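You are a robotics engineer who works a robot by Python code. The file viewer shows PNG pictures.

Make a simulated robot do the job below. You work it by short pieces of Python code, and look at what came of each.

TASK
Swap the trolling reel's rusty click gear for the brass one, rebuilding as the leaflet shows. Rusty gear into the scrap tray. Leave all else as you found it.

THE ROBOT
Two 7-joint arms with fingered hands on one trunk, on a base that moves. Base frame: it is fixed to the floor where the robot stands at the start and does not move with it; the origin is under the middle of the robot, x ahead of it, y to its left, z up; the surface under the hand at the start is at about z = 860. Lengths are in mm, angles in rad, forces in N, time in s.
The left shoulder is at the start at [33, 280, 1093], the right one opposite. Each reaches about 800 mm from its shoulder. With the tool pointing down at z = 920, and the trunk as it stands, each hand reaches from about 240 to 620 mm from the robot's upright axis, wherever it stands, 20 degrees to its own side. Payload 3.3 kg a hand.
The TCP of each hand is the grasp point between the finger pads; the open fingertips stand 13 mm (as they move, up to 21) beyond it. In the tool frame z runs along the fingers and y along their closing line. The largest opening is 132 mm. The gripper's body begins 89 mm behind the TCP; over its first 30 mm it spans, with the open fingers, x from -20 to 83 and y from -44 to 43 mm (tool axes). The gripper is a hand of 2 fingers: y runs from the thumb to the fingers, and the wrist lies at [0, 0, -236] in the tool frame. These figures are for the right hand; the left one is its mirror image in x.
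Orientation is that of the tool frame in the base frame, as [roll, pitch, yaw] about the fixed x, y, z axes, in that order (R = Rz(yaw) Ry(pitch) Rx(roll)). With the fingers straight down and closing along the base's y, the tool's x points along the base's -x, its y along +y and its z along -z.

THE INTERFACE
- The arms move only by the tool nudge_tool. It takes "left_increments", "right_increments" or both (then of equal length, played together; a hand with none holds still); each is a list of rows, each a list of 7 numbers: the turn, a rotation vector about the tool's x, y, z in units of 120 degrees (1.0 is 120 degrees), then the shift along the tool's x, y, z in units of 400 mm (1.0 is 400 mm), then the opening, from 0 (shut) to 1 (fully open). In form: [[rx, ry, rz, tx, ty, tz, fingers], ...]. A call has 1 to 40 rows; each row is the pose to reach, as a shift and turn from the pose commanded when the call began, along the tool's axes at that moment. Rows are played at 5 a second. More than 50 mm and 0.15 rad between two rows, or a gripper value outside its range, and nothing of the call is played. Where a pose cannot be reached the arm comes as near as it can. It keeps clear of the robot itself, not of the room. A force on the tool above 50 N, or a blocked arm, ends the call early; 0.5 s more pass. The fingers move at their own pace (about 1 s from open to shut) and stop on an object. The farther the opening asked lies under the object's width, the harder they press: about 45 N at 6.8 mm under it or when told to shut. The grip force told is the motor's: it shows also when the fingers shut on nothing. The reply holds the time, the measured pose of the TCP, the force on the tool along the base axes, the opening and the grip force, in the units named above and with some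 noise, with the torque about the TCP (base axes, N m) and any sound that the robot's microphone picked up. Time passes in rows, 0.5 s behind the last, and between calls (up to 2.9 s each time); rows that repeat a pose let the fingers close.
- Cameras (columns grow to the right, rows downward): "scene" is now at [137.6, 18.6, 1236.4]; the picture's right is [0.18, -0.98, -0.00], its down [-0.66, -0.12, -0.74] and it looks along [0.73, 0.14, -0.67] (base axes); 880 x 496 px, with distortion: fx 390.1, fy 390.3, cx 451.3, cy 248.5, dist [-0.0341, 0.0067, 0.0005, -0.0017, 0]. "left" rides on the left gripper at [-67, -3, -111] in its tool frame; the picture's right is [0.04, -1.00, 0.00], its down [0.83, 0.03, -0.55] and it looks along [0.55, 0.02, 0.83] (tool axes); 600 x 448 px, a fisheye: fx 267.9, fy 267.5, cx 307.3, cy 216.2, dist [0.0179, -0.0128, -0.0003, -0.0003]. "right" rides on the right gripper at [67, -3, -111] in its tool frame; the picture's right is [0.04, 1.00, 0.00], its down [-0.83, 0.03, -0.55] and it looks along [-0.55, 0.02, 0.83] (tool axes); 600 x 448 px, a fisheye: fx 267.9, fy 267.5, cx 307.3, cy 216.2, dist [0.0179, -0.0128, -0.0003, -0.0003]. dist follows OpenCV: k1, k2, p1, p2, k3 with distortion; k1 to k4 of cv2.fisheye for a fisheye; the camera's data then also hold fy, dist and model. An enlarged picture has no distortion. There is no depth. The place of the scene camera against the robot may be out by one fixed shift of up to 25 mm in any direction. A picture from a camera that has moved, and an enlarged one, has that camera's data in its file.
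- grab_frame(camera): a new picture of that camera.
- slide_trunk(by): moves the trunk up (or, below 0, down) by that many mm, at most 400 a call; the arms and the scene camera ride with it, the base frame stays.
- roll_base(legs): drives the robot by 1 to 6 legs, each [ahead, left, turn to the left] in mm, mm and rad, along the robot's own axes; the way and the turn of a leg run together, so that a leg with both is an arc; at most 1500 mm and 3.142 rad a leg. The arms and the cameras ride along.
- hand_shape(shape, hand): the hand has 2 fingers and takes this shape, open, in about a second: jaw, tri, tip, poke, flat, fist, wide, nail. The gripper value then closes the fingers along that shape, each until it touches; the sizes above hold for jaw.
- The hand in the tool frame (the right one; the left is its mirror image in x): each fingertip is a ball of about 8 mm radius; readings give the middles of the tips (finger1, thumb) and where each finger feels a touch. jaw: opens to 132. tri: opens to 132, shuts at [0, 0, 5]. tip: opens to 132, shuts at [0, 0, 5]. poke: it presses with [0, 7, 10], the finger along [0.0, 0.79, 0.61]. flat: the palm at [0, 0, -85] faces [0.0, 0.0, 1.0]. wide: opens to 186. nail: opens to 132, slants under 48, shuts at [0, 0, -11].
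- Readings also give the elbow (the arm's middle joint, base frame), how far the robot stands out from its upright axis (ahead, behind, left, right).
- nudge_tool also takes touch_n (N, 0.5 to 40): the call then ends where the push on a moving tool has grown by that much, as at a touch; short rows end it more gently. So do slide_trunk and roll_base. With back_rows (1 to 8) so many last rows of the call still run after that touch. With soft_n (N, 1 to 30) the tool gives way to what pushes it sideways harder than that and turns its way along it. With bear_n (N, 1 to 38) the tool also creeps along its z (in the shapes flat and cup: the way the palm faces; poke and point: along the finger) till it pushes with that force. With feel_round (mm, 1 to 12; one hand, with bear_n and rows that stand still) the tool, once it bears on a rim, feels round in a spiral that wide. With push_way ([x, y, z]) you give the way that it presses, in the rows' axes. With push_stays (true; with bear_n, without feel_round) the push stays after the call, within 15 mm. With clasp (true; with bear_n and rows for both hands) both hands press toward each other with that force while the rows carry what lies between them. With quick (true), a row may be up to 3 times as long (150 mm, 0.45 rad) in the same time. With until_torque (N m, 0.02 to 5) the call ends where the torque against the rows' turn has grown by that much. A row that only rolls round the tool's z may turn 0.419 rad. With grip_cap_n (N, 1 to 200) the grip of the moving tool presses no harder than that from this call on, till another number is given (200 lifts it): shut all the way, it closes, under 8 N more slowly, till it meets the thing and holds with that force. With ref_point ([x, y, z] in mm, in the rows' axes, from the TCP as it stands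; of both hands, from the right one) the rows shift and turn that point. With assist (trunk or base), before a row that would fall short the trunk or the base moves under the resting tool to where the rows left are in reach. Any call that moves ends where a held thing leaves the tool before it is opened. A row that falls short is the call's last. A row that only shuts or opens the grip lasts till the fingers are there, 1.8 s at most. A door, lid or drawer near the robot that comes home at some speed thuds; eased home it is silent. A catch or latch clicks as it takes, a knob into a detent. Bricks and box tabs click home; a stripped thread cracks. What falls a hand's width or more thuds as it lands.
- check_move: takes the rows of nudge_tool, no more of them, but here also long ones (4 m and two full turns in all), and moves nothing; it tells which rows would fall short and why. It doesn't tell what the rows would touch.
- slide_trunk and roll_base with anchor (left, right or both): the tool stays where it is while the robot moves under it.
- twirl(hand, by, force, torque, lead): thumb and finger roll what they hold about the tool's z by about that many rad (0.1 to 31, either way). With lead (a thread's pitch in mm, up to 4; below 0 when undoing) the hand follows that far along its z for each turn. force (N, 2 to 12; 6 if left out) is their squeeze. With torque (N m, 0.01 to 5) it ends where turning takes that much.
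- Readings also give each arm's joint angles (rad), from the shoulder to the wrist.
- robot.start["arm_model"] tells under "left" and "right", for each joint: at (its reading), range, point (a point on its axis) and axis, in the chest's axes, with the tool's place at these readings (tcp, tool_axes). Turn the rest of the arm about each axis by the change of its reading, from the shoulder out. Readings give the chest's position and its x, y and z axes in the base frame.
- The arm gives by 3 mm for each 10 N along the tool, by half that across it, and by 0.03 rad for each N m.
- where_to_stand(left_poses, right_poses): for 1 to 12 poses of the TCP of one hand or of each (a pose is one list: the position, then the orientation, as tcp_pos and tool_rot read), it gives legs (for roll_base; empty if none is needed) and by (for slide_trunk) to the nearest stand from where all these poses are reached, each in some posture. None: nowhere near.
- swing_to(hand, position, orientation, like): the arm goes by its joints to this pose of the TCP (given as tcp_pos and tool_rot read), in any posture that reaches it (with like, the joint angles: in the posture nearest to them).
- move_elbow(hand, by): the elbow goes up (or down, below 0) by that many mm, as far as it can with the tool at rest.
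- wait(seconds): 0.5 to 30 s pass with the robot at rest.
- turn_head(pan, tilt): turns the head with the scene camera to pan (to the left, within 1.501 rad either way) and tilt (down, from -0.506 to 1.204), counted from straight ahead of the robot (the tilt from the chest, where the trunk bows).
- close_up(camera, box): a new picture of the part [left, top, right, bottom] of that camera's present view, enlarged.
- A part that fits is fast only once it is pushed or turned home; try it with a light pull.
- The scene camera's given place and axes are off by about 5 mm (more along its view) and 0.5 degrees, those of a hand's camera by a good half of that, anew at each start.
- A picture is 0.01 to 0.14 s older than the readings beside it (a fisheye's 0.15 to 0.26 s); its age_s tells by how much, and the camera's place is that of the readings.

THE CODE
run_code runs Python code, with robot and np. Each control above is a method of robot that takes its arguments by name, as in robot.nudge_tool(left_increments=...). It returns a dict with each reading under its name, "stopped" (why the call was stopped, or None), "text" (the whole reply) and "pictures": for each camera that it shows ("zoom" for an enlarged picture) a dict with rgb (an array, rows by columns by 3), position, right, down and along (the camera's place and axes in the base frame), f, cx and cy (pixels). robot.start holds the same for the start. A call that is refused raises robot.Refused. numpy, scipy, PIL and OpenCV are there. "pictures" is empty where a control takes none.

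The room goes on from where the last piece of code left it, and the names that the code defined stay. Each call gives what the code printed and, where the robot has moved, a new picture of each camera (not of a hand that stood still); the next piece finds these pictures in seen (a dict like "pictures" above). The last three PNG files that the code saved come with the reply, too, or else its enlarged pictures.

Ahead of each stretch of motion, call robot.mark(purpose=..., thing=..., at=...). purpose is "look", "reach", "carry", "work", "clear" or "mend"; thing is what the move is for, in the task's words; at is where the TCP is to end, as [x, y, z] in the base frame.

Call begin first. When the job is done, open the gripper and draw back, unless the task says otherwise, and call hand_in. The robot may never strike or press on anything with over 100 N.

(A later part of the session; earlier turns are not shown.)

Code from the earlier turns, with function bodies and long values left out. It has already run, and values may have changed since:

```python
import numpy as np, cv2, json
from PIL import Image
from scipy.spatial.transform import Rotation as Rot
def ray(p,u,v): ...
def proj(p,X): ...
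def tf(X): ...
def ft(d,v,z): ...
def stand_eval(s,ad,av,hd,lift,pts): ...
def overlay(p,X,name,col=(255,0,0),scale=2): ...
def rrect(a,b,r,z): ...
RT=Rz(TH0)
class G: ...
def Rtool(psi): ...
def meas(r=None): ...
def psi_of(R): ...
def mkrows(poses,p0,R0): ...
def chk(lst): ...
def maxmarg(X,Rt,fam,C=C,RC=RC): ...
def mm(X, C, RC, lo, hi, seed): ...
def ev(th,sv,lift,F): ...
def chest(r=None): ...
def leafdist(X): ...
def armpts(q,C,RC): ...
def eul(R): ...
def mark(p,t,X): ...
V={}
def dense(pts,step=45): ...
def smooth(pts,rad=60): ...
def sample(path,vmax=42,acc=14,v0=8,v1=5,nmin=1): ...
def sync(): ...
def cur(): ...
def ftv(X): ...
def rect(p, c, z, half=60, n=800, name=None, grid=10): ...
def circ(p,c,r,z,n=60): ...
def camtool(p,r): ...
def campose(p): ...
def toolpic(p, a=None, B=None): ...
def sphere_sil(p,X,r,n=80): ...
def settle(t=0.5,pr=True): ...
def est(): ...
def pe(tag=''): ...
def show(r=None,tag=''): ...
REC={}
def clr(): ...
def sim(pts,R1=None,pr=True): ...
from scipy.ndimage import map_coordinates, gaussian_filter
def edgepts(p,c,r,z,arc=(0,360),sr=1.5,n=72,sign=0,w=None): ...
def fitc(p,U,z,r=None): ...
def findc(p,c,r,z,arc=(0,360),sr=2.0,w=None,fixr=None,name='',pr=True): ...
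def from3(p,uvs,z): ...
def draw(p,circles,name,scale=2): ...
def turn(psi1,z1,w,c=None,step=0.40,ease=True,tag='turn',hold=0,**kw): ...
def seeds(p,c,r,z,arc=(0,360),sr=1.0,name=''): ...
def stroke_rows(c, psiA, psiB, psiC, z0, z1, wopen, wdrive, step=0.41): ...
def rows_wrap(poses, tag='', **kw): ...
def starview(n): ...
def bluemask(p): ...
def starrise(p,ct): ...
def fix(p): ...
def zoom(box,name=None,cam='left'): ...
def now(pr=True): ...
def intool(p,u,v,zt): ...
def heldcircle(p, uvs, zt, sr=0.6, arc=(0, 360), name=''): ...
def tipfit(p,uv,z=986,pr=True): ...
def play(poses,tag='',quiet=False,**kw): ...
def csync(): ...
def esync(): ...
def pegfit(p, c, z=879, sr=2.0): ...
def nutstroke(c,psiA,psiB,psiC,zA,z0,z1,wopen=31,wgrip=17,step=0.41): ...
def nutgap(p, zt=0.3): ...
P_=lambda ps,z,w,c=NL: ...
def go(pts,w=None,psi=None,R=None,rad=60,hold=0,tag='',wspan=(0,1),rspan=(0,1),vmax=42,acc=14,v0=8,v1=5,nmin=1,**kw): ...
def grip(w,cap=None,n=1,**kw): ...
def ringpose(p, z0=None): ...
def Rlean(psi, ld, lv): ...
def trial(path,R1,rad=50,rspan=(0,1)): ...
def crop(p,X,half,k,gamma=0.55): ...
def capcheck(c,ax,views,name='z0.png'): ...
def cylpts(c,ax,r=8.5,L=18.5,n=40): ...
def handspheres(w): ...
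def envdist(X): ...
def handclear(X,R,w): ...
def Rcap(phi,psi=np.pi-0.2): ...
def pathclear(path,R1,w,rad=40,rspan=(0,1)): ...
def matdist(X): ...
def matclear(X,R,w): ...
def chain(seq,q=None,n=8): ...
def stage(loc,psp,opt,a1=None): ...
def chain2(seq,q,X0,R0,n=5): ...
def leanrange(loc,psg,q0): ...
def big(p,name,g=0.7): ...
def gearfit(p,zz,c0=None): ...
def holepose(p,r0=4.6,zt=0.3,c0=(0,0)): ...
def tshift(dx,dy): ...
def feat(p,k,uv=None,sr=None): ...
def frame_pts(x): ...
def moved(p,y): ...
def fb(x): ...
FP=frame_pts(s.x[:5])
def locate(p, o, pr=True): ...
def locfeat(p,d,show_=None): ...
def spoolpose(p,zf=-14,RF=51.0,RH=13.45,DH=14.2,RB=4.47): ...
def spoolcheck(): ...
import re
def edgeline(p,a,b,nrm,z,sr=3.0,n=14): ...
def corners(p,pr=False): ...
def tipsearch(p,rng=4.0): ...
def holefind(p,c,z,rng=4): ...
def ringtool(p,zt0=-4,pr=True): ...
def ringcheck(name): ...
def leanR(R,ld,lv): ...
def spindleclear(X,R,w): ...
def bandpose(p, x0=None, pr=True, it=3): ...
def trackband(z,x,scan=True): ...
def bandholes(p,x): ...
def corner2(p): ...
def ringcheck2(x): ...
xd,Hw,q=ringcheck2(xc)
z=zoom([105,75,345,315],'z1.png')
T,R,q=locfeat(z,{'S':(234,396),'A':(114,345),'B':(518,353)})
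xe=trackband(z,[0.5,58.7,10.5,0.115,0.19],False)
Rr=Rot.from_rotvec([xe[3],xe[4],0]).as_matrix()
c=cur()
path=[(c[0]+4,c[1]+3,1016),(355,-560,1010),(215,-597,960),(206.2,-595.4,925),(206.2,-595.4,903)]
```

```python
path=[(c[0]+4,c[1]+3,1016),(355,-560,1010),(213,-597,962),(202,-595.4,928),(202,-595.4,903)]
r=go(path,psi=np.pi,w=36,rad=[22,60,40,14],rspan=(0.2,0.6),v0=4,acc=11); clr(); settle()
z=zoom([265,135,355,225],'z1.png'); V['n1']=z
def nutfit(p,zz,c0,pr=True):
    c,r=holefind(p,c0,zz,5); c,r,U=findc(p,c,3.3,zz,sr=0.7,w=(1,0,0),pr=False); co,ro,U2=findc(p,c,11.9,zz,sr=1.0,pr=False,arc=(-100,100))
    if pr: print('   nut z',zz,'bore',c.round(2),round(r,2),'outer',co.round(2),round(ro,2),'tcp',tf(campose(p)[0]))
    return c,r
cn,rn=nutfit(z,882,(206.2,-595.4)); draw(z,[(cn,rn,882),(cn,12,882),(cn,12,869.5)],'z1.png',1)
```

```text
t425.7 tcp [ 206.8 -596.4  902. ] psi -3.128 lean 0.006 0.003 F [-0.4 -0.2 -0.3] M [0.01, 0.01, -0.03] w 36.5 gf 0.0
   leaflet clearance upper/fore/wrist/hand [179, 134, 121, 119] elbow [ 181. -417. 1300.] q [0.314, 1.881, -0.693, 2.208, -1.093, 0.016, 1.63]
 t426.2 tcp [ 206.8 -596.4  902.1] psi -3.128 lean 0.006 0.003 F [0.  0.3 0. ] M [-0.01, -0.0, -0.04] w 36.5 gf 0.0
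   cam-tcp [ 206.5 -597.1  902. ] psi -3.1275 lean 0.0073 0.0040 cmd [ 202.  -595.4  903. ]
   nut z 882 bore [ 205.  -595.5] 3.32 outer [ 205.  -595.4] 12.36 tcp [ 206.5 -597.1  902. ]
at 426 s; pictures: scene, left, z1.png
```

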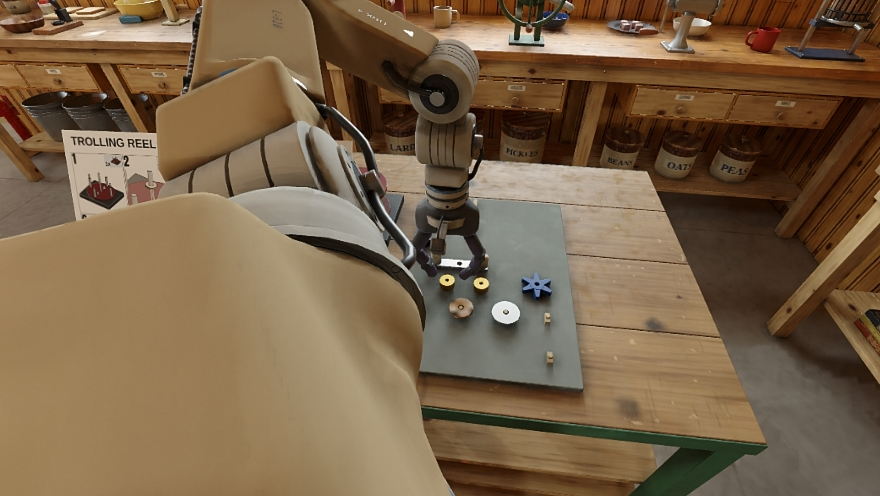

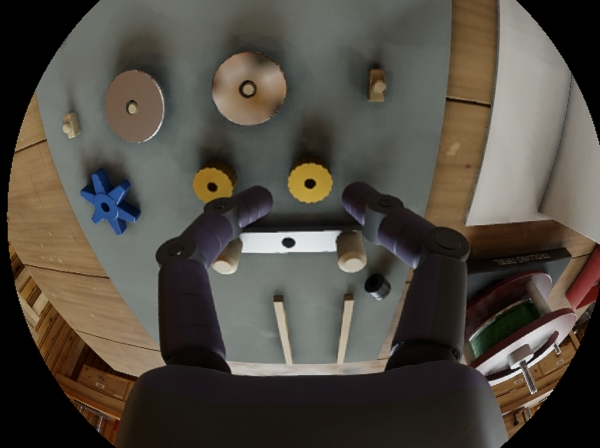

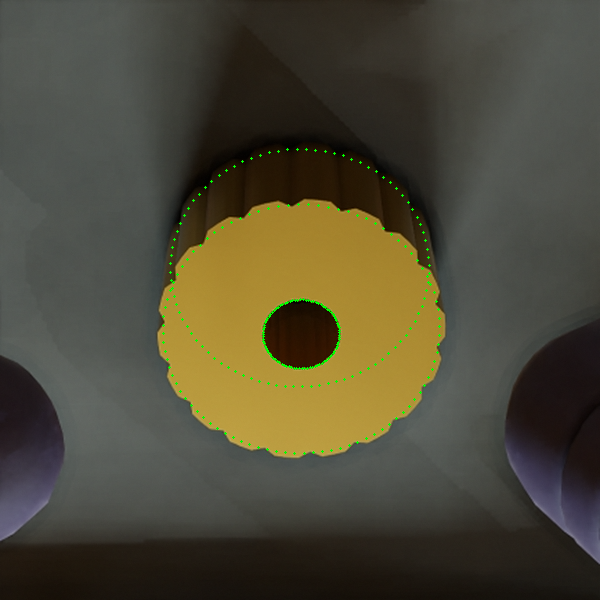

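```python
c=cur()+[-1.4,1.6,-(902-883.8)]
r=go([(c[0],c[1],c[2]+8),c],R=Rlean(np.pi-0.01,-0.005,-0.003),w=31,rad=5,vmax=4.5,acc=2,v0=3,v1=1.5,touch_n=2.5); settle()
z=zoom([265,155,355,245],'z1.png'); V['n2']=z; cn,rn=nutfit(z,882,(205,-595.5))
ks=['w1','x1','x2','y1','A2','A3','A4']
for k in ks: print(k,V[k]['rgb'].shape,tf(campose(V[k])[0]),round(psi_of(campose(V[k])[1]),2),V[k]['f'])
ims=[cv2.resize(V[k]['rgb'],(400,400),interpolation=cv2.INTER_AREA) for k in ks]+[cv2.resize(REC['nut1_inhand']['rgb'],(400,400))]
Image.fromarray(np.vstack([np.hstack(ims[:4]),np.hstack(ims[4:])])).save('a1.png'); print(tf(campose(REC['nut1_inhand'])[0]))
```

```text
t427.6 tcp [ 207.1 -595.5  883.1] psi -3.137 lean 0.004 0.001 F [-0.2  0.1  1.1] M [-0.0, 0.01, -0.01] w 31.9 gf 0.1
   > left_touch: [[-2.6, 22.2, 14.3], -]
 t428.1 tcp [ 207.2 -595.5  883.1] psi -3.137 lean 0.004 0.001 F [-0.4  0.   0.7] M [-0.01, 0.01, 0.03] w 31.9 gf 0.0
   > left_touch: [[-1.2, 21.9, 14.0], -]
   cam-tcp [ 207.5 -595.9  884.2] psi -3.1368 lean 0.0043 0.0033 cmd [ 200.6 -593.8  884.8]
   nut z 882 bore [ 207.3 -595. ] 3.35 outer [ 207.3 -595. ] 12.42 tcp [ 207.5 -595.9  884.2]
w1 (600, 600, 3) [ 367.2 -443.8 1001.3] 1.57 938.2
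x1 (600, 600, 3) [ 367.1 -443.7  959.3] 1.57 1548.9
x2 (600, 600, 3) [ 366.2 -443.6  958.3] 3.06 1548.9
y1 (600, 600, 3) [ 364.3 -325.5  961.6] 0.61 1548.9
A2 (600, 600, 3) [ 366.5 -385.8  984.9] -3.13 425.7
A3 (600, 600, 3) [ 366.5 -385.8  984.9] -3.13 2238.2
A4 (600, 600, 3) [ 366.5 -385.8  984.9] -3.13 2238.2
[ 365.9 -445.1  967.1]
at 428 s; pictures: scene, left, z1.png, a1.png
```

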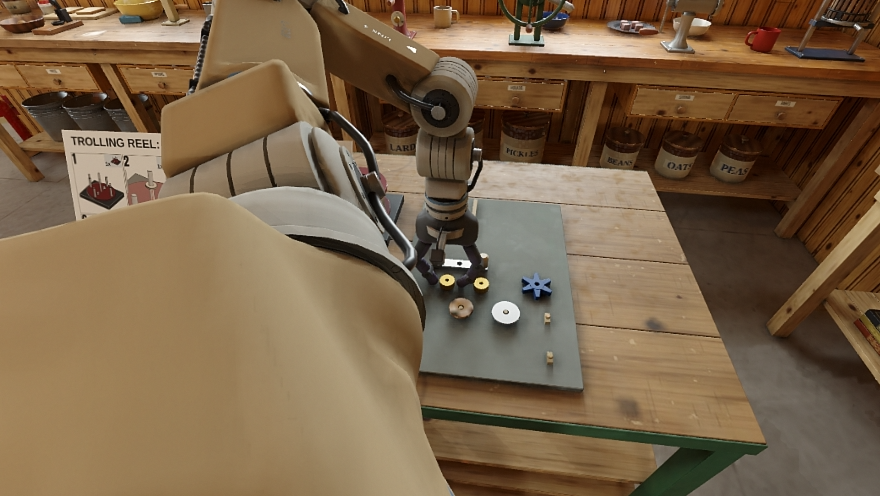

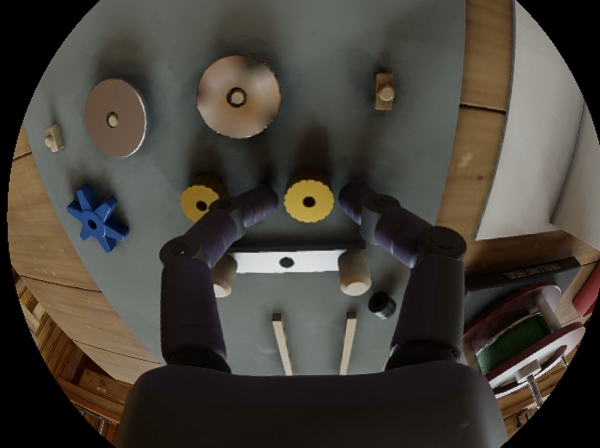

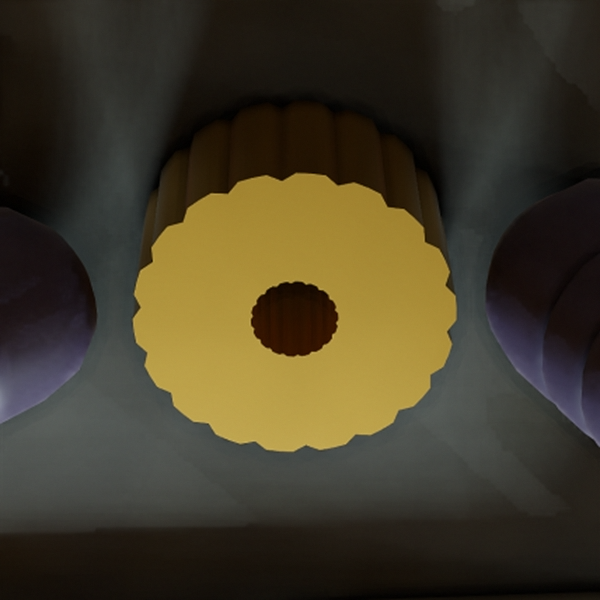

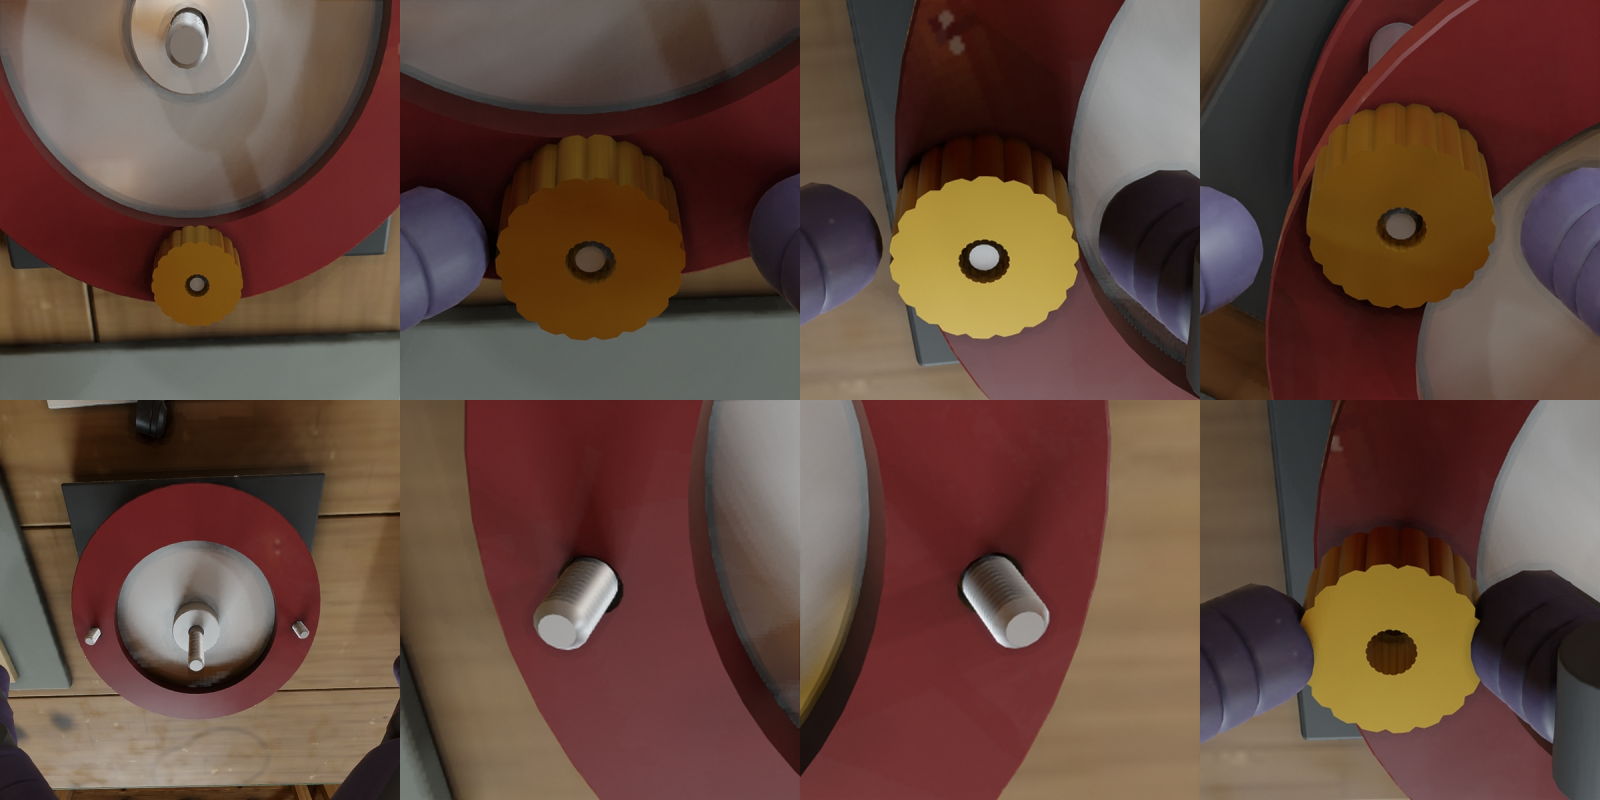

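```python
def nuttool(p,zt=1.0,pr=True):
    t,R=campose(p); zw=t[2]-zt; c,r=holefind(p,tf(t)[:2],zw,3); c,r,U=findc(p,c,3.3,zw,sr=0.7,w=(1,0,0),pr=False)
    uv=proj(p,ft(c[0],c[1],zw))[0]; h=intool(p,*uv,zt); q=toolpic(p); im=gaussian_filter(p['rgb'][...,0].astype(float)-p['rgb'][...,2],0.8)
    # outer radius (lobe peaks) on the far and near arcs, and the bottom edge on the near side
    ts=np.radians(np.r_[np.arange(-50,51,2),np.arange(130,231,2)]); rs=np.linspace(11,13.5,51)
    X=np.stack([h[0]+rs[None]*np.cos(ts)[:,None],h[1]+rs[None]*np.sin(ts)[:,None],np.full((len(ts),51),zt)],-1); uv2=proj(q,X.reshape(-1,3))
    v=map_coordinates(im,[uv2[:,1],uv2[:,0]],order=1,mode='nearest').reshape(len(ts),51); rr=rs[np.gradient(v,axis=1).argmin(1)]
    if pr: print('   nut top in tool',h.round(2).tolist(),'bore r %.2f'%r,'outer far %.2f near %.2f'%(np.mean(rr[:51]),np.mean(rr[51:])))
    return h,np.mean(rr)
for zt in (0.5,1.0,1.5):
    h,ro=nuttool(z,zt); e=intool(z,303,172,zt); o_,d_=ray(toolpic(z),303,102); print('   bottom z',(o_+d_*(e[0]-o_[0])/d_[0]).round(2))
for k in ('x1','x2','y1'):
    t,R=campose(V[k]); 
    try: nuttool(V[k],t[2]-958)
    except Exception as e: print(e)
nuttool(REC['nut1_inhand'],1.0)
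c=cur()+[-0.7,0.8,0.5]
r=play([(ft(*c),G.cmd[1],w/132) for w in (28,16,16,16)],'grip',grip_cap_n=8); settle()
z=zoom([265,155,355,245],'z1.png'); V['n3']=z; nuttool(z,1.4)
```

```text
nut top in tool [-1.17, -0.87, 0.5] bore r 3.30 outer far 12.19 near 12.17
   bottom z [-13.5  -2.1  13. ]
   nut top in tool [-0.88, -0.86, 1.0] bore r 3.32 outer far 12.25 near 12.23
   bottom z [-13.2  -2.1  13.6]
   nut top in tool [-0.58, -0.85, 1.5] bore r 3.33 outer far 12.30 near 12.28
   bottom z [-13.   -2.1  14.1]
   nut top in tool [0.69, -0.05, 1.29] bore r 3.19 outer far 12.35 near 12.12
   nut top in tool [-0.03, 0.82, 0.26] bore r 3.27 outer far 12.08 near 12.07
   nut top in tool [-3.04, -1.56, 3.59] bore r 3.08 outer far 12.40 near 12.26
   nut top in tool [-0.89, -0.16, 1.0] bore r 3.34 outer far 12.46 near 12.41
grip t429.7 tcp [ 206.9 -595.8  883.4] psi -3.136 lean 0.004 -0.005 F [-0.1  0.4 -0.2] M [-0.01, 0.01, 0.01] w 21.8 gf 8.4
   > left_touch: [[-0.4, 11.2, 4.4], [0.0, -13.2, 4.2]]
 t430.2 tcp [ 206.9 -595.8  883.5] psi -3.136 lean 0.004 -0.005 F [-0.4 -0.4  0.4] M [0.0, 0.0, -0.01] w 21.4 gf 8.2
   > left_touch: [[0.2, 11.0, 6.5], [0.8, -12.8, 3.8]]
   cam-tcp [ 206.9 -594.8  884.6] psi -3.1373 lean 0.0042 -0.0062 cmd [ 199.9 -593.   885.3]
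   nut top in tool [0.0, -1.01, 1.4] bore r 3.31 outer far 12.19 near 12.25
at 430 s; pictures: scene, left, z1.png
```

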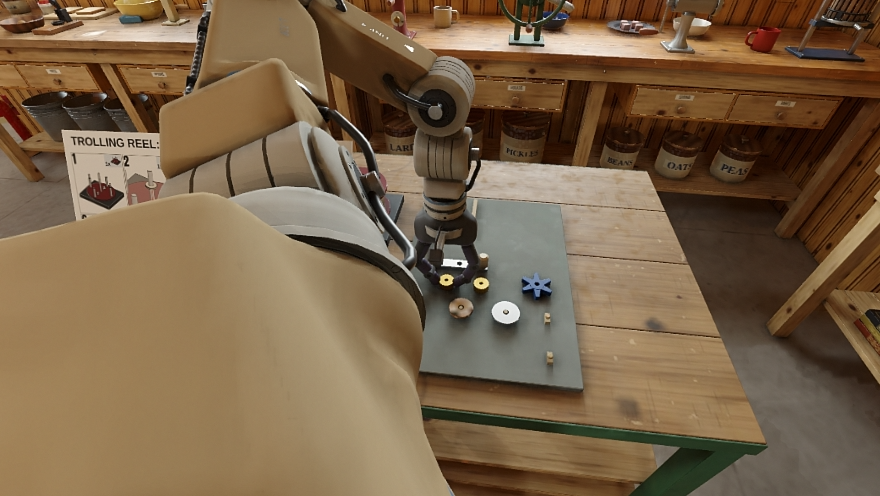

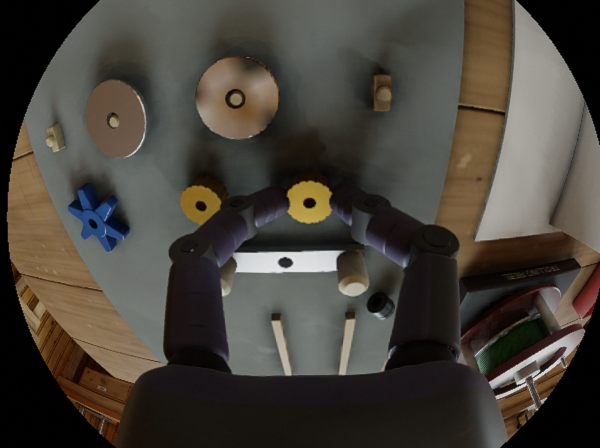

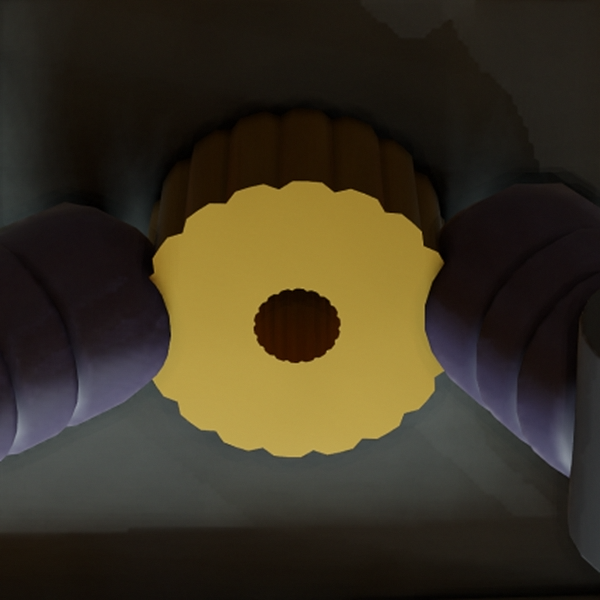

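```python
esync(); c=cur(); mark('carry','thumb nut 1',(366.4,-326.2,962))
PN=4.68
path=[(c[0],c[1],950),(320,-600,1008),(370,-500,1016),(370.5,-326,1016),(370.5,-326,999)]
pathclear(path,Rtool(PN),22,rad=40,rspan=(0.3,0.9)); trial(path,Rtool(PN),rad=40,rspan=(0.3,0.9))
r=go(path,psi=PN,rad=[35,60,50,12],rspan=(0.3,0.9),v0=4,acc=10,v1=3); clr(); settle()
z=zoom([255,125,365,235],'z1.png'); V['n4']=z; nuttool(z,1.4); print(proj(z,ft(*FP['B'])))
```

```text
{'sheet': (75.8, [208.0, -595.0, 924.0]), 'foot': (89.9, [207.0, -595.0, 894.0]), 'plate': (105.5, [370.0, -326.0, 999.0]), 'red': (95.5, [370.0, -326.0, 999.0]), 'pillar': (18.0, [370.0, -388.0, 1016.0]), 'fin': (125.8, [370.0, -388.0, 1016.0])}
every row is in reach
   sim min clearance 120 max err 0.0 min margin 0.18
 t435.3 tcp [ 364.1 -323.6  999.9] psi -1.585 lean 0.011 -0.000 F [-0.2 -0.   0. ] M [0.05, 0.02, 0.0] w 21.1 gf 8.0
   > left_touch: [[0.6, 10.4, 5.2], [-0.3, -13.0, 3.4]]
   leaflet clearance upper/fore/wrist/hand [205, 189, 190, 152] elbow [ 152. -377. 1320.] q [0.579, 2.032, -1.239, 0.949, -1.265, 0.668, 1.787]
 t435.8 tcp [ 364.1 -323.7  999.8] psi -1.587 lean 0.011 -0.000 F [-0.3 -0.1 -0.7] M [0.01, -0.02, 0.02] w 21.1 gf 8.4
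   > left_touch: [[0.2, 11.8, 4.6], [-0.2, -12.9, 3.6]]
   cam-tcp [ 363.9 -322.9 1001.4] psi -1.5842 lean 0.0083 0.0024 cmd [ 370.5 -326.   999. ]
   nut top in tool [-0.14, -1.04, 1.4] bore r 3.30 outer far 12.13 near 12.14
[[267.4 229. ]]
at 436 s; pictures: scene, left, z1.png
```

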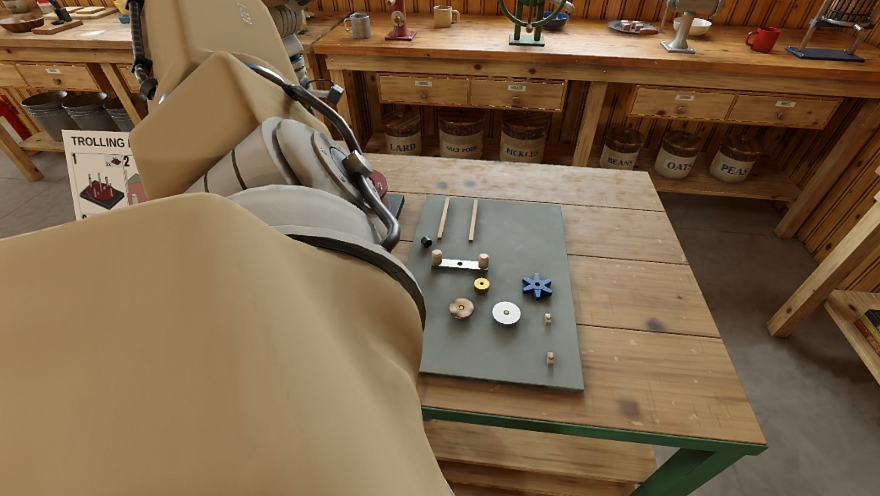

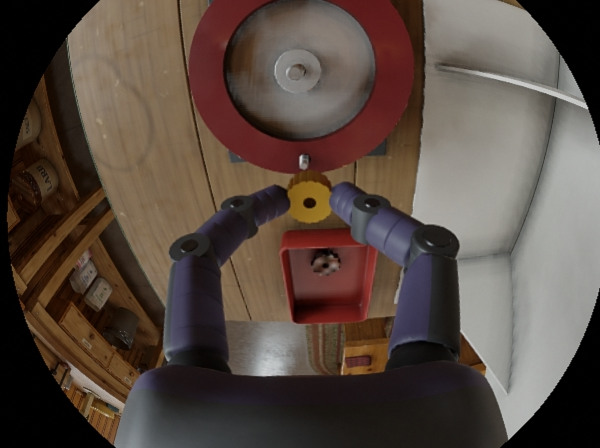

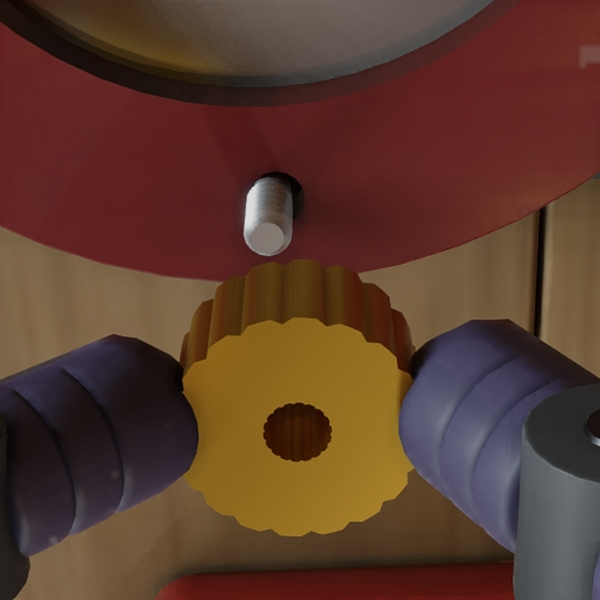

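```python
zw=zoom([235,52,365,182],'z1.png'); o={k:proj(zw,ft(*FP[k]))[0] for k in 'SB'}; print(o)
uv,r_,sc=tipsearch(zw); print(uv,r_,sc)
def studsearch(p,k,rng=3.0):
    X0=FP[k]; im=gaussian_filter(p['rgb'].astype(float).mean(2),0.7); t=np.linspace(0,2*np.pi,24,endpoint=False)
    g=np.arange(-rng,rng+.01,0.25); cs=np.array([(X0[0]+a,X0[1]+b) for a in g for b in g]); vals=[]
    for rr in (1.6,2.4):
        X=np.stack([cs[:,0,None]+rr*np.cos(t),cs[:,1,None]+rr*np.sin(t),np.full((len(cs),24),X0[2])],-1); uv=proj(p,ftv(X.reshape(-1,3)))
        vals.append(map_coordinates(im,[uv[:,1],uv[:,0]],order=1,mode='nearest').reshape(len(cs),24))
    sc=np.abs(vals[0]-vals[1]).mean(1)-1.5*vals[0].std(1); c=cs[sc.argmax()]
    c,r,U=findc(p,c,2.0,X0[2],sr=0.35,pr=False); return proj(p,ft(c[0],c[1],X0[2]))[0],r,sc.max()
ub,rb,sb=studsearch(zw,'B'); print(ub,rb,sb)
T,R,q=locate(zw,{'S':uv,'B':ub}); NB=np.array([-0.15,-1.03,13.8]); B=T+RT.T@R@NB; print('bore bottom',B,'target',FP['B'])
draw(q,[(FP['B'][:2],2.0,957.2),(FP['S'][:2],2.87,986),(FP['S'][:2],13.5,949.3)],'z1.png',1)
```

```text
{'S': array([282. , 129.8]), 'B': array([320.9, 532.2])}
[279.4 134.3] 3.0339876440298603 37.095617968161946
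[318.8 538.8] 2.260565619249855 45.53575405036704
   located tcp [363.59, -323.19, 999.55] shift [-0.149, -0.25, -1.799, -0.001, 0.001, 0.001] res [-0.3  0.1  0.4 -0.3]
bore bottom [ 362.7 -323.3  985.7] target [ 366.4 -326.2  957.2]
at 436 s; pictures: z1.png
```

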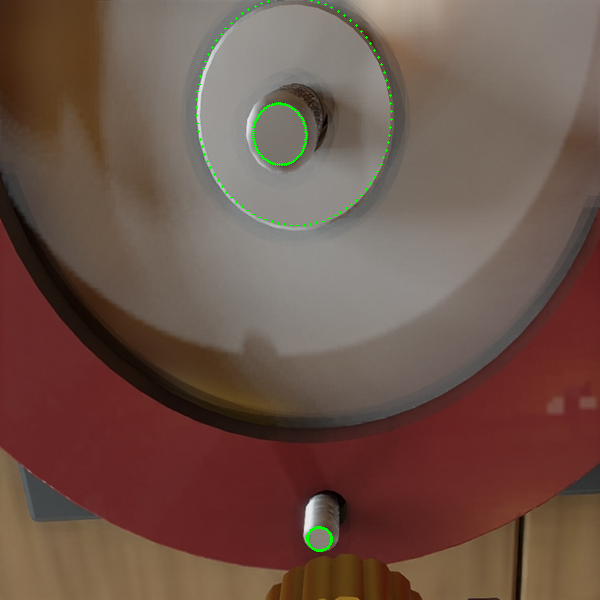

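```python
c=cur()+[3.8,-2.9,-26.3]; RN=Rlean(PN,-0.009,-0.001)
r=go([(c[0],c[1],c[2]+10),c],R=RN,rad=8,vmax=7,acc=2.5,v0=4,v1=1.5); settle()
def nutcheck(k,NB):
    zw=zoom([235,52,365,182],'z1.png'); uv,r_,sc=tipsearch(zw); print('   tip',uv,round(r_,2),round(sc))
    T,R,q=locate(zw,{'S':uv}); B=T+RT.T@R@NB; print('bore bottom',B.round(2),'err',(FP[k]-B).round(2),'lean',(RT.T@R[:,2]).round(4)*1000); return FP[k]-B
e=nutcheck('B',NB); z=zoom([265,155,355,245],'z2.png'); nuttool(z,1.4)
```

```text
t437.3 tcp [ 367.5 -325.7  972.6] psi -1.584 lean -0.002 0.000 F [-0.4  0.3 -1.2] M [-0.01, 0.03, 0.01] w 22.0 gf 7.5
   > left_touch: [[0.1, 9.6, 4.0], [0.3, -12.7, 3.5]]
 t437.8 tcp [ 367.4 -325.1  972.9] psi -1.584 lean -0.000 0.000 F [-0.   0.1 -0.5] M [0.01, 0.0, 0.01] w 22.0 gf 8.2
   > left_touch: [[0.1, 9.2, 4.1], [0.3, -12.7, 4.8]]
   cam-tcp [ 367.9 -325.6  972.3] psi -1.5856 lean -0.0021 -0.0004 cmd [ 374.3 -328.9  972.7]
   tip [310.2 189.8] 3.02 37
   located tcp [367.55, -326.12, 972.2] shift [-0.309, -0.507, -0.055, -0.0, 0.0, 0.0] res [ 0. -0.]
bore bottom [ 366.5 -326.3  958.4] err [-0.1  0.  -1.2] lean [   -2.2    -0.5 -1000. ]
   nut top in tool [0.11, -1.39, 1.4] bore r 3.31 outer far 12.19 near 12.20
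at 438 s; pictures: scene, left, z1.png, z2.png
```

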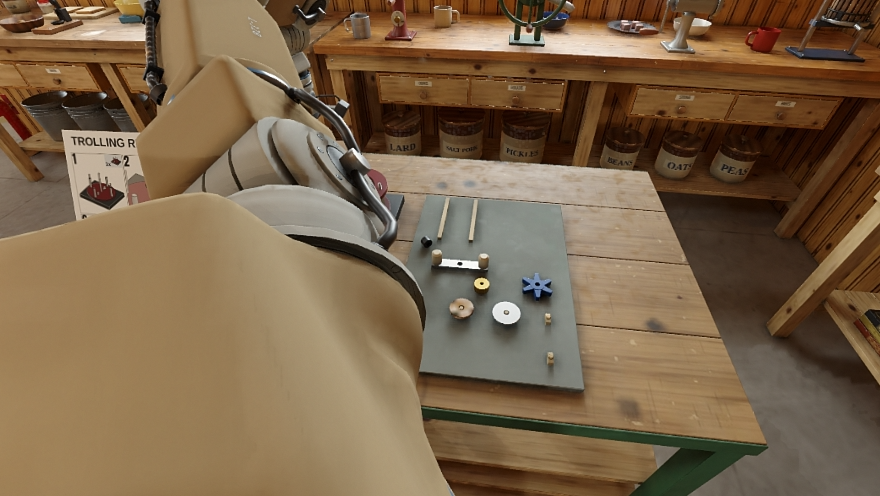

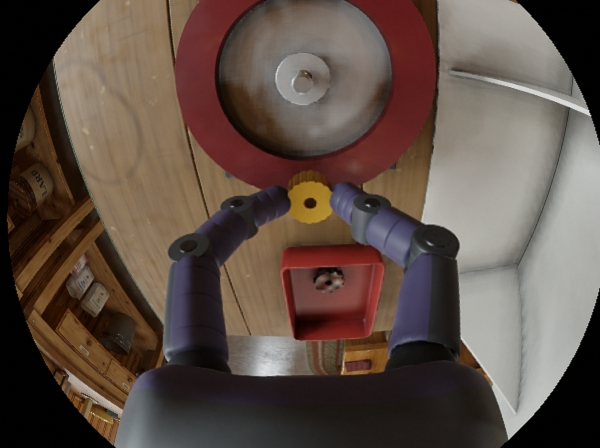

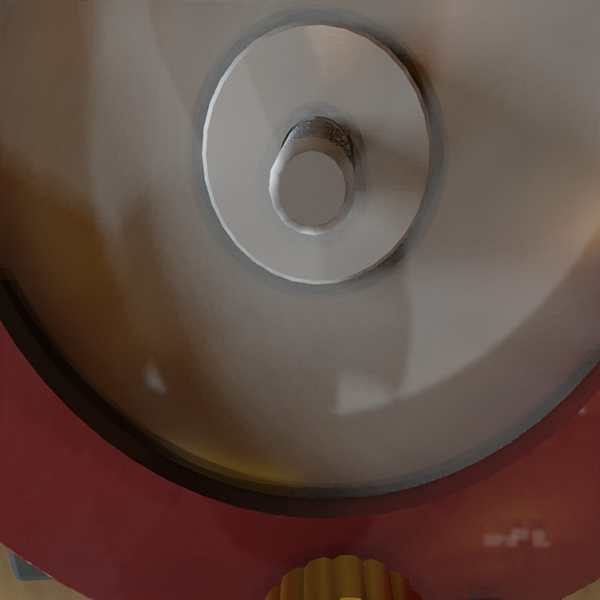

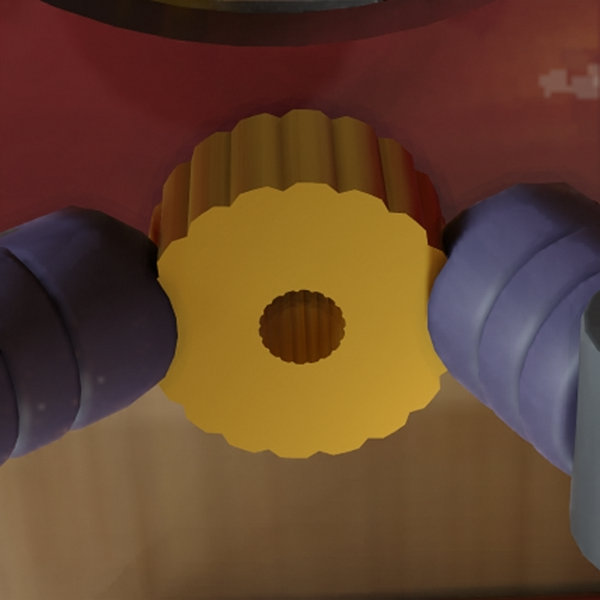

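```python
c=cur()+[0.2,-0.1,0]
r=play([(ft(*(c-[0,0,d])),G.cmd[1],G.g) for d in (0.5,1.2,2,2.8,3.8,5,6.5,8,9.2,10.2,11.0,11.8,12.6)],'down',touch_n=2.5); settle()
z=zoom([265,155,355,245],'z2.png'); nuttool(z,1.4); e=nutcheck('B',NB)
```

```text
down t440.7 tcp [ 368.4 -326.   962.1] psi -1.584 lean -0.000 0.000 F [-1.2  0.2  0.5] M [-0.01, -0.01, -0.01] w 21.6 gf 7.9
   > left_touch: [[0.0, 9.6, 3.6], [0.7, -12.9, 4.2]]
 t441.2 tcp [ 368.4 -326.   962.1] psi -1.584 lean -0.000 0.000 F [-1.   0.6  1.1] M [-0.01, -0.04, 0.0] w 21.6 gf 8.1
   > left_touch: [[-0.4, 9.6, 4.1], [0.5, -13.5, 3.8]]
   cam-tcp [ 367.4 -325.8  961.6] psi -1.5849 lean -0.0010 0.0012 cmd [ 374.5 -329.   960.1]
   nut top in tool [0.36, -1.22, 1.4] bore r 3.32 outer far 12.23 near 12.26
   tip [306.9 208.4] 3.09 34
   located tcp [367.46, -326.35, 961.51] shift [0.041, -0.571, -0.061, -0.0, -0.0, -0.0] res [-0. -0.]
bore bottom [ 366.4 -326.5  947.7] err [-0.   0.2  9.5] lean [   -1.      1.1 -1000. ]
at 441 s; pictures: scene, left, z2.png, z1.png
```

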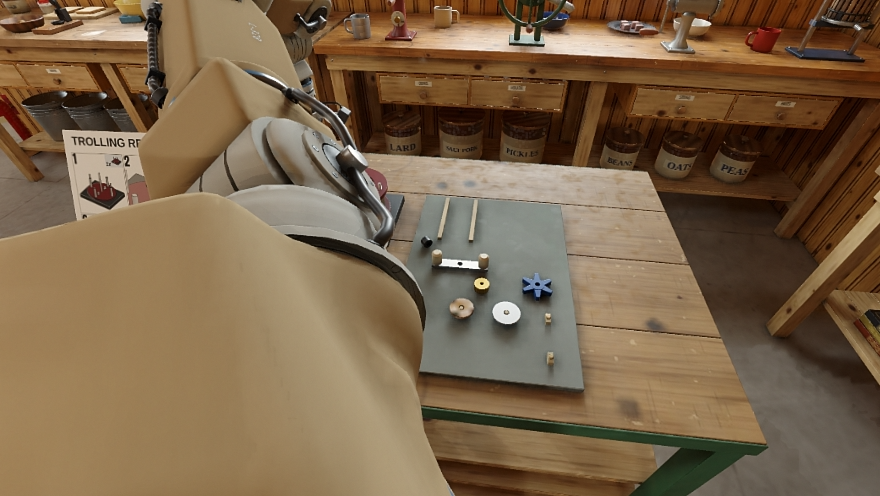

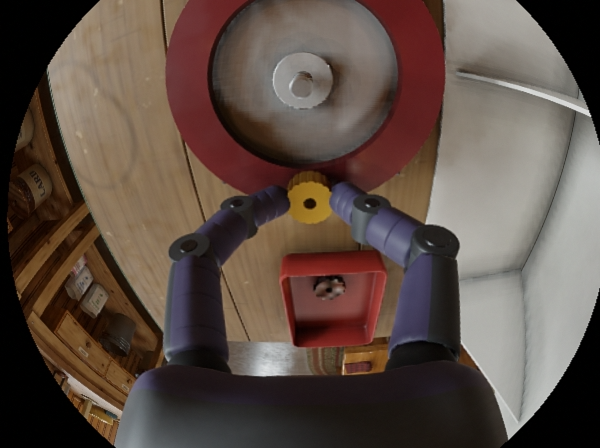

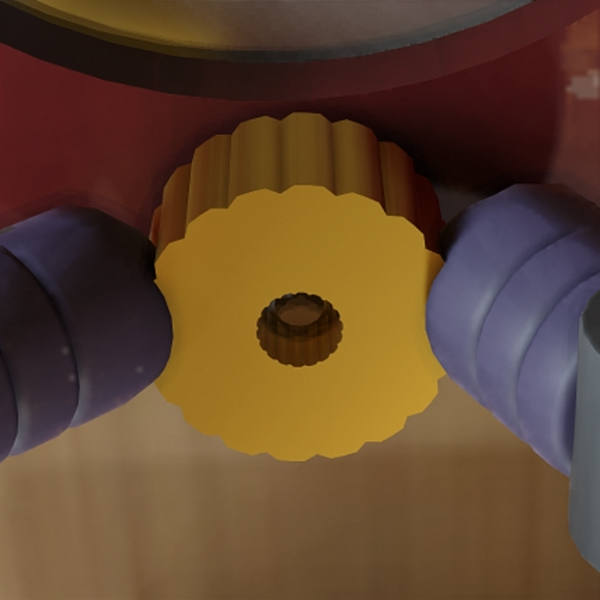

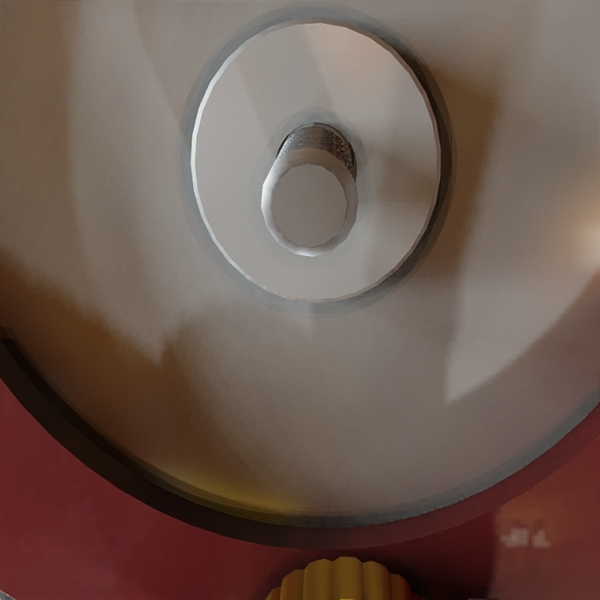

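```python
for i,l in enumerate(G.log[:72]):
    t=l[2]; g=lambda k:(re.search(k+r': (.*)',t) or [0,''])[1]
    known=('clock','left_','right_','trunk travel','robot x','stands out','chest ','head pan','at ','left joints allow')
    extra=[x for x in t.split('\n') if not x.startswith(known)]
    print(i,l[0],l[1].round(0).tolist(),g('clock'),'yaw',g('left_tool_rot').split(',')[-1],'w',g('left_gripper_width'),'gf',g('left_finger_force'),'F',g('left_wrist_force'),'M',g('left_moment'),[e[:90] for e in extra])
```

```text
gf 0.0 F [1.5, -1.0, 4.5] M [0.02, 0.09, -0.01] []
3 grip [366.0, -387.0, 979.0] 26.3 yaw  -1.819] w 17.2 gf 3.8 F [-2.4, 1.9, 8.4] M [0.0, 0.15, 0.0] []
4  [367.0, -384.0, 986.0] 27.1 yaw  -1.823] w 27.6 gf 0.0 F [0.0, 0.5, 0.8] M [-0.01, 0.0, 0.01] []
5 grip [366.0, -384.0, 986.0] 28.2 yaw  -1.823] w 15.4 gf 24.6 F [1.0, 0.6, -0.1] M [-0.02, -0.01, -0.02] []
6  [366.0, -384.0, 1002.0] 29.7 yaw  -1.823] w 0.0 gf 6.7 F [1.0, 0.4, 8.5] M [-0.02, 0.03, 0.03] ['heard: pop', 'stopped in row 6 (left hand): the held thing left the tool; the commanded pose is now the ']
7 toCrank [366.0, -384.0, 1020.0] 33.2 yaw  2.891] w 121.5 gf 0.0 F [0.7, -0.2, 0.0] M [-0.03, 0.02, 0.04] []
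8  [366.0, -386.0, 986.0] 34.7 yaw  2.895] w 112.2 gf 0.2 F [-0.3, -0.6, -0.1] M [0.01, 0.02, -0.01] []
9 grip [366.0, -386.0, 986.0] 36.4 yaw  2.895] w 93.7 gf 7.9 F [-0.8, -0.3, 0.4] M [0.01, 0.01, 0.0] []
10  [366.0, -386.0, 1012.0] 37.7 yaw  2.895] w 93.0 gf 8.2 F [0.3, 0.2, -0.9] M [-0.01, -0.04, 0.0] []
11  [250.0, -610.0, 908.0] 40.5 yaw  2.885] w 92.7 gf 8.0 F [0.2, -0.3, -0.1] M [-0.01, -0.03, -0.02] []
12  [250.0, -610.0, 880.0] 42.9 yaw  2.885] w 92.5 gf 7.8 F [-0.5, 0.8, 0.0] M [0.02, 0.0, 0.03] ['stopped in row 9 (left hand): the force on the tool changed by as much as was asked; the c']
13 grip [250.0, -609.0, 887.0] 44.2 yaw  2.885] w 107.7 gf 0.2 F [0.0, 0.3, -0.7] M [0.01, 0.01, 0.03] []
14  [367.0, -386.0, 1000.0] 47.6 yaw  -2.87] w 51.0 gf 0.1 F [0.5, 0.2, -0.4] M [0.0, -0.03, 0.0] []
15  [366.0, -385.0, 966.0] 49.9 yaw  -2.87] w 42.1 gf 0.0 F [0.2, -0.2, 0.1] M [0.0, 0.03, -0.02] []
16 grip [366.0, -385.0, 966.0] 51.3 yaw  -2.872] w 18.7 gf 8.1 F [2.7, -0.6, 10.3] M [-0.27, 0.03, -0.07] []
17 lower [366.0, -386.0, 963.0] 58.8 yaw  -2.87] w 40.1 gf 0.2 F [-0.1, -0.1, 1.4] M [0.0, 0.01, 0.05] []
18 grip [366.0, -386.0, 963.0] 59.9 yaw  -2.87] w 26.8 gf 2.2 F [5.9, 1.2, 0.6] M [-0.57, 0.61, -0.01] []
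19 grip [366.0, -386.0, 963.0] 65.0 yaw  -2.862] w 23.9 gf 1.9 F [4.1, 0.8, 4.1] M [-0.24, -0.19, 0.11] []
20 ease [366.0, -386.0, 964.0] 71.7 yaw  -2.859] w 28.7 gf 4.4 F [2.2, 2.1, 12.7] M [0.11, 0.11, -0.01] []
21 open [366.0, -386.0, 966.0] 72.7 yaw  -2.861] w 41.7 gf 0.0 F [-0.2, 0.3, 0.7] M [-0.02, -0.03, 0.0] []
22 turn [366.0, -386.0, 966.0] 74.2 yaw  -2.34] w 42.7 gf 0.1 F [-1.1, 0.7, 1.0] M [0.0, -0.04, -0.03] []
23 turn [366.0, -386.0, 966.0] 77.3 yaw  1.328] w 42.4 gf 0.1 F [-0.1, -0.9, -0.8] M [0.02, 0.02, -0.07] []
24 stroke [367.0, -386.0, 968.0] 85.5 yaw  1.326] w 40.2 gf 0.1 F [0.7, 0.2, 0.1] M [0.01, -0.06, -0.06] []
25 stroke [367.0, -386.0, 970.0] 93.9 yaw  1.328] w 42.4 gf 0.0 F [-0.6, 1.2, 1.0] M [0.01, -0.02, -0.05] []
26 stroke [367.0, -386.0, 971.0] 102.4 yaw  1.324] w 32.1 gf 0.9 F [0.0, -1.0, -0.4] M [0.02, 0.02, -0.01] []
27 grip [367.0, -386.0, 971.0] 103.5 yaw  1.324] w 29.5 gf 2.9 F [0.2, 0.1, -0.1] M [-0.02, -0.02, 0.0] []
28  [367.0, -386.0, 976.0] 104.7 yaw  1.324] w 29.7 gf 2.8 F [-0.7, -1.4, -0.6] M [0.0, 0.03, 0.0] []
29  [367.0, -386.0, 1005.0] 106.6 yaw  1.324] w 29.7 gf 3.4 F [-0.3, -0.6, 0.7] M [0.03, 0.0, -0.02] []
30  [215.0, -745.0, 895.0] 110.8 yaw  -0.245] w 28.3 gf 2.1 F [0.5, 0.4, -0.2] M [-0.02, 0.02, -0.01] []
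31  [215.0, -745.0, 872.0] 112.5 yaw  -0.243] w 29.2 gf 3.0 F [-0.3, 0.7, 0.9] M [0.01, -0.01, 0.02] ['stopped in row 6 (left hand): the force on the tool changed by as much as was asked; the c']
32 open [216.0, -746.0, 884.0] 113.7 yaw  -0.243] w 47.6 gf 0.1 F [-0.1, -0.1, 0.1] M [0.0, 0.04, 0.0] []
33  [367.0, -386.0, 985.0] 118.8 yaw  -1.826] w 57.8 gf 0.0 F [0.6, -0.6, -0.2] M [0.03, 0.0, 0.03] []
34  [366.0, -385.0, 958.0] 120.4 yaw  -1.819] w 51.6 gf 0.1 F [-0.1, -1.1, -0.5] M [0.0, 0.0, -0.01] []
35 grip [366.0, -385.0, 958.0] 122.3 yaw  -1.819] w 41.5 gf 0.1 F [0.2, -0.1, 0.2] M [0.01, 0.0, -0.03] []
36 grip [366.0, -385.0, 958.0] 123.1 yaw  -1.819] w 37.2 gf 3.8 F [-0.2, 0.2, -0.1] M [-0.06, -0.01, 0.02] []
37  [366.0, -385.0, 1005.0] 124.9 yaw  -1.819] w 38.3 gf 4.0 F [0.6, -0.6, -0.6] M [-0.02, -0.03, -0.04] []
38  [152.0, -694.0, 940.0] 128.1 yaw  -1.817] w 38.1 gf 4.2 F [-0.8, -0.3, 0.2] M [-0.01, 0.0, -0.01] []
39  [152.0, -692.0, 893.0] 129.7 yaw  -1.827] w 38.1 gf 3.9 F [0.1, 0.6, -0.4] M [-0.01, 0.0, 0.0] []
40  [152.0, -692.0, 878.0] 131.6 yaw  -1.827] w 38.0 gf 3.6 F [-0.7, -0.4, -0.2] M [0.01, -0.01, -0.02] ['stopped in row 7 (left hand): the force on the tool changed by as much as was asked; the c']
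41 grip [152.0, -694.0, 883.0] 132.7 yaw  -1.827] w 51.5 gf 0.0 F [0.3, -1.0, 0.5] M [0.0, -0.01, 0.01] []
42 grip [152.0, -694.0, 883.0] 134.4 yaw  -1.827] w 40.6 gf 2.8 F [0.0, 0.0, -0.8] M [0.01, -0.01, -0.02] []
43 shift [152.0, -695.0, 884.0] 136.2 yaw  -1.827] w 51.5 gf 0.0 F [-0.1, 0.1, -0.6] M [-0.03, -0.01, -0.03] []
44  [366.0, -385.0, 968.0] 140.1 yaw  -1.819] w 50.0 gf 0.1 F [-0.1, 0.3, -0.5] M [0.01, -0.02, -0.01] []
45  [366.0, -384.0, 954.0] 141.4 yaw  -1.822] w 44.0 gf 0.0 F [0.3, -1.2, -0.4] M [0.03, 0.0, 0.01] []
46 grip [366.0, -384.0, 954.0] 142.6 yaw  -1.822] w 32.4 gf 4.2 F [0.4, -0.1, 0.0] M [-0.01, 0.0, 0.0] []
47  [366.0, -384.0, 1005.0] 144.7 yaw  -1.822] w 32.2 gf 4.2 F [0.0, 0.6, 0.7] M [-0.01, -0.02, 0.03] []
48  [153.0, -624.0, 891.0] 148.0 yaw  -1.82] w 31.9 gf 4.2 F [-0.1, 0.2, -0.2] M [0.01, 0.02, -0.01] []
49  [153.0, -623.0, 880.0] 150.6 yaw  -1.82] w 31.9 gf 5.0 F [-0.2, 0.3, 0.4] M [-0.02, -0.02, -0.02] ['stopped in row 8 (left hand): the force on the tool changed by as much as was asked; the c']
50 open [153.0, -626.0, 884.0] 151.8 yaw  -1.82] w 45.6 gf 0.1 F [-0.5, 0.4, -0.1] M [-0.01, 0.03, 0.05] []
51  [366.0, -444.0, 1000.0] 154.6 yaw  -1.82] w 132.0 gf 0.1 F [0.5, -0.1, -0.4] M [0.03, 0.03, -0.02] []
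52  [368.0, -444.0, 959.0] 157.1 yaw  -1.82] w 50.2 gf 0.1 F [-0.5, 0.3, 0.7] M [0.03, 0.01, 0.0] []
53 nut [366.0, -444.0, 960.0] 168.9 yaw  1.325] w 19.7 gf 9.0 F [0.3, -3.1, 0.0] M [0.01, 0.01, -0.06] []
54 nut [366.0, -444.0, 962.0] 177.2 yaw  1.321] w 20.4 gf 3.7 F [1.7, -0.5, -0.3] M [0.01, -0.04, -0.04] []
55 nut [366.0, -445.0, 961.0] 185.5 yaw  1.325] w 22.1 gf 7.6 F [3.0, -1.6, -1.4] M [-0.01, -0.04, -0.06] []
56 nut [366.0, -445.0, 962.0] 194.0 yaw  1.327] w 20.2 gf 8.2 F [1.5, 1.6, 0.0] M [0.0, -0.04, -0.02] []
57 nut [366.0, -445.0, 961.0] 199.4 yaw  -0.245] w 20.6 gf 4.9 F [1.4, 0.8, 0.0] M [0.01, 0.03, -0.01] []
58  [366.0, -445.0, 967.0] 201.0 yaw  -0.247] w 20.5 gf 5.2 F [0.3, 0.2, 0.3] M [0.01, 0.03, 0.0] []
59  [205.0, -650.0, 893.0] 204.3 yaw  -0.247] w 20.5 gf 5.0 F [0.4, 0.5, -0.2] M [0.01, 0.02, 0.0] []
60  [205.0, -650.0, 876.0] 205.9 yaw  -0.247] w 20.8 gf 5.0 F [-0.4, 0.5, 0.7] M [-0.03, 0.03, -0.01] ['stopped in row 6 (left hand): the force on the tool changed by as much as was asked; the c']
61 open [206.0, -652.0, 885.0] 207.1 yaw  -0.247] w 34.3 gf 0.0 F [-0.2, -0.5, -0.5] M [0.01, -0.01, -0.01] []
62  [367.0, -326.0, 961.0] 212.2 yaw  -2.785] w 34.4 gf 0.1 F [-0.3, 0.1, 0.1] M [-0.02, -0.01, 0.0] []
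63 nut [367.0, -325.0, 960.0] 217.2 yaw  1.329] w 20.6 gf 8.8 F [-2.8, -0.6, -0.3] M [-0.03, 0.03, -0.05] []
64 nut [366.0, -326.0, 961.0] 225.9 yaw  1.326] w 21.4 gf 8.6 F [-0.3, 0.9, -0.4] M [-0.01, -0.01, -0.04] []
65 nut [366.0, -326.0, 961.0] 234.6 yaw  1.324] w 19.0 gf 7.7 F [-2.1, -0.7, 1.2] M [0.01, 0.01, 0.0] []
66 nut [366.0, -326.0, 962.0] 242.9 yaw  1.326] w 21.1 gf 6.0 F [-0.3, 0.1, -1.1] M [-0.02, 0.0, -0.01] []
67  [366.0, -326.0, 968.0] 244.5 yaw  1.319] w 21.1 gf 5.7 F [0.0, -0.2, -0.8] M [0.02, 0.0, 0.01] []
68  [205.0, -595.0, 893.0] 249.2 yaw  -0.244] w 21.1 gf 5.6 F [-0.1, -0.4, -0.3] M [0.02, -0.01, -0.03] []
69  [205.0, -595.0, 876.0] 251.1 yaw  -0.243] w 21.1 gf 5.5 F [1.0, 1.0, -0.4] M [0.0, 0.0, -0.01] ['stopped in row 7 (left hand): the force on the tool changed by as much as was asked; the c']
70 open [206.0, -596.0, 883.0] 252.2 yaw  -0.243] w 34.4 gf 0.1 F [0.3, -0.2, 0.4] M [-0.01, -0.02, -0.02] []
71  [367.0, -385.0, 985.0] 255.1 yaw  -0.243] w 132.1 gf 0.2 F [-0.9, 0.1, -0.3] M [-0.01, -0.03, 0.0] []
at 441 s; pictures: none, as the robot has not moved
```

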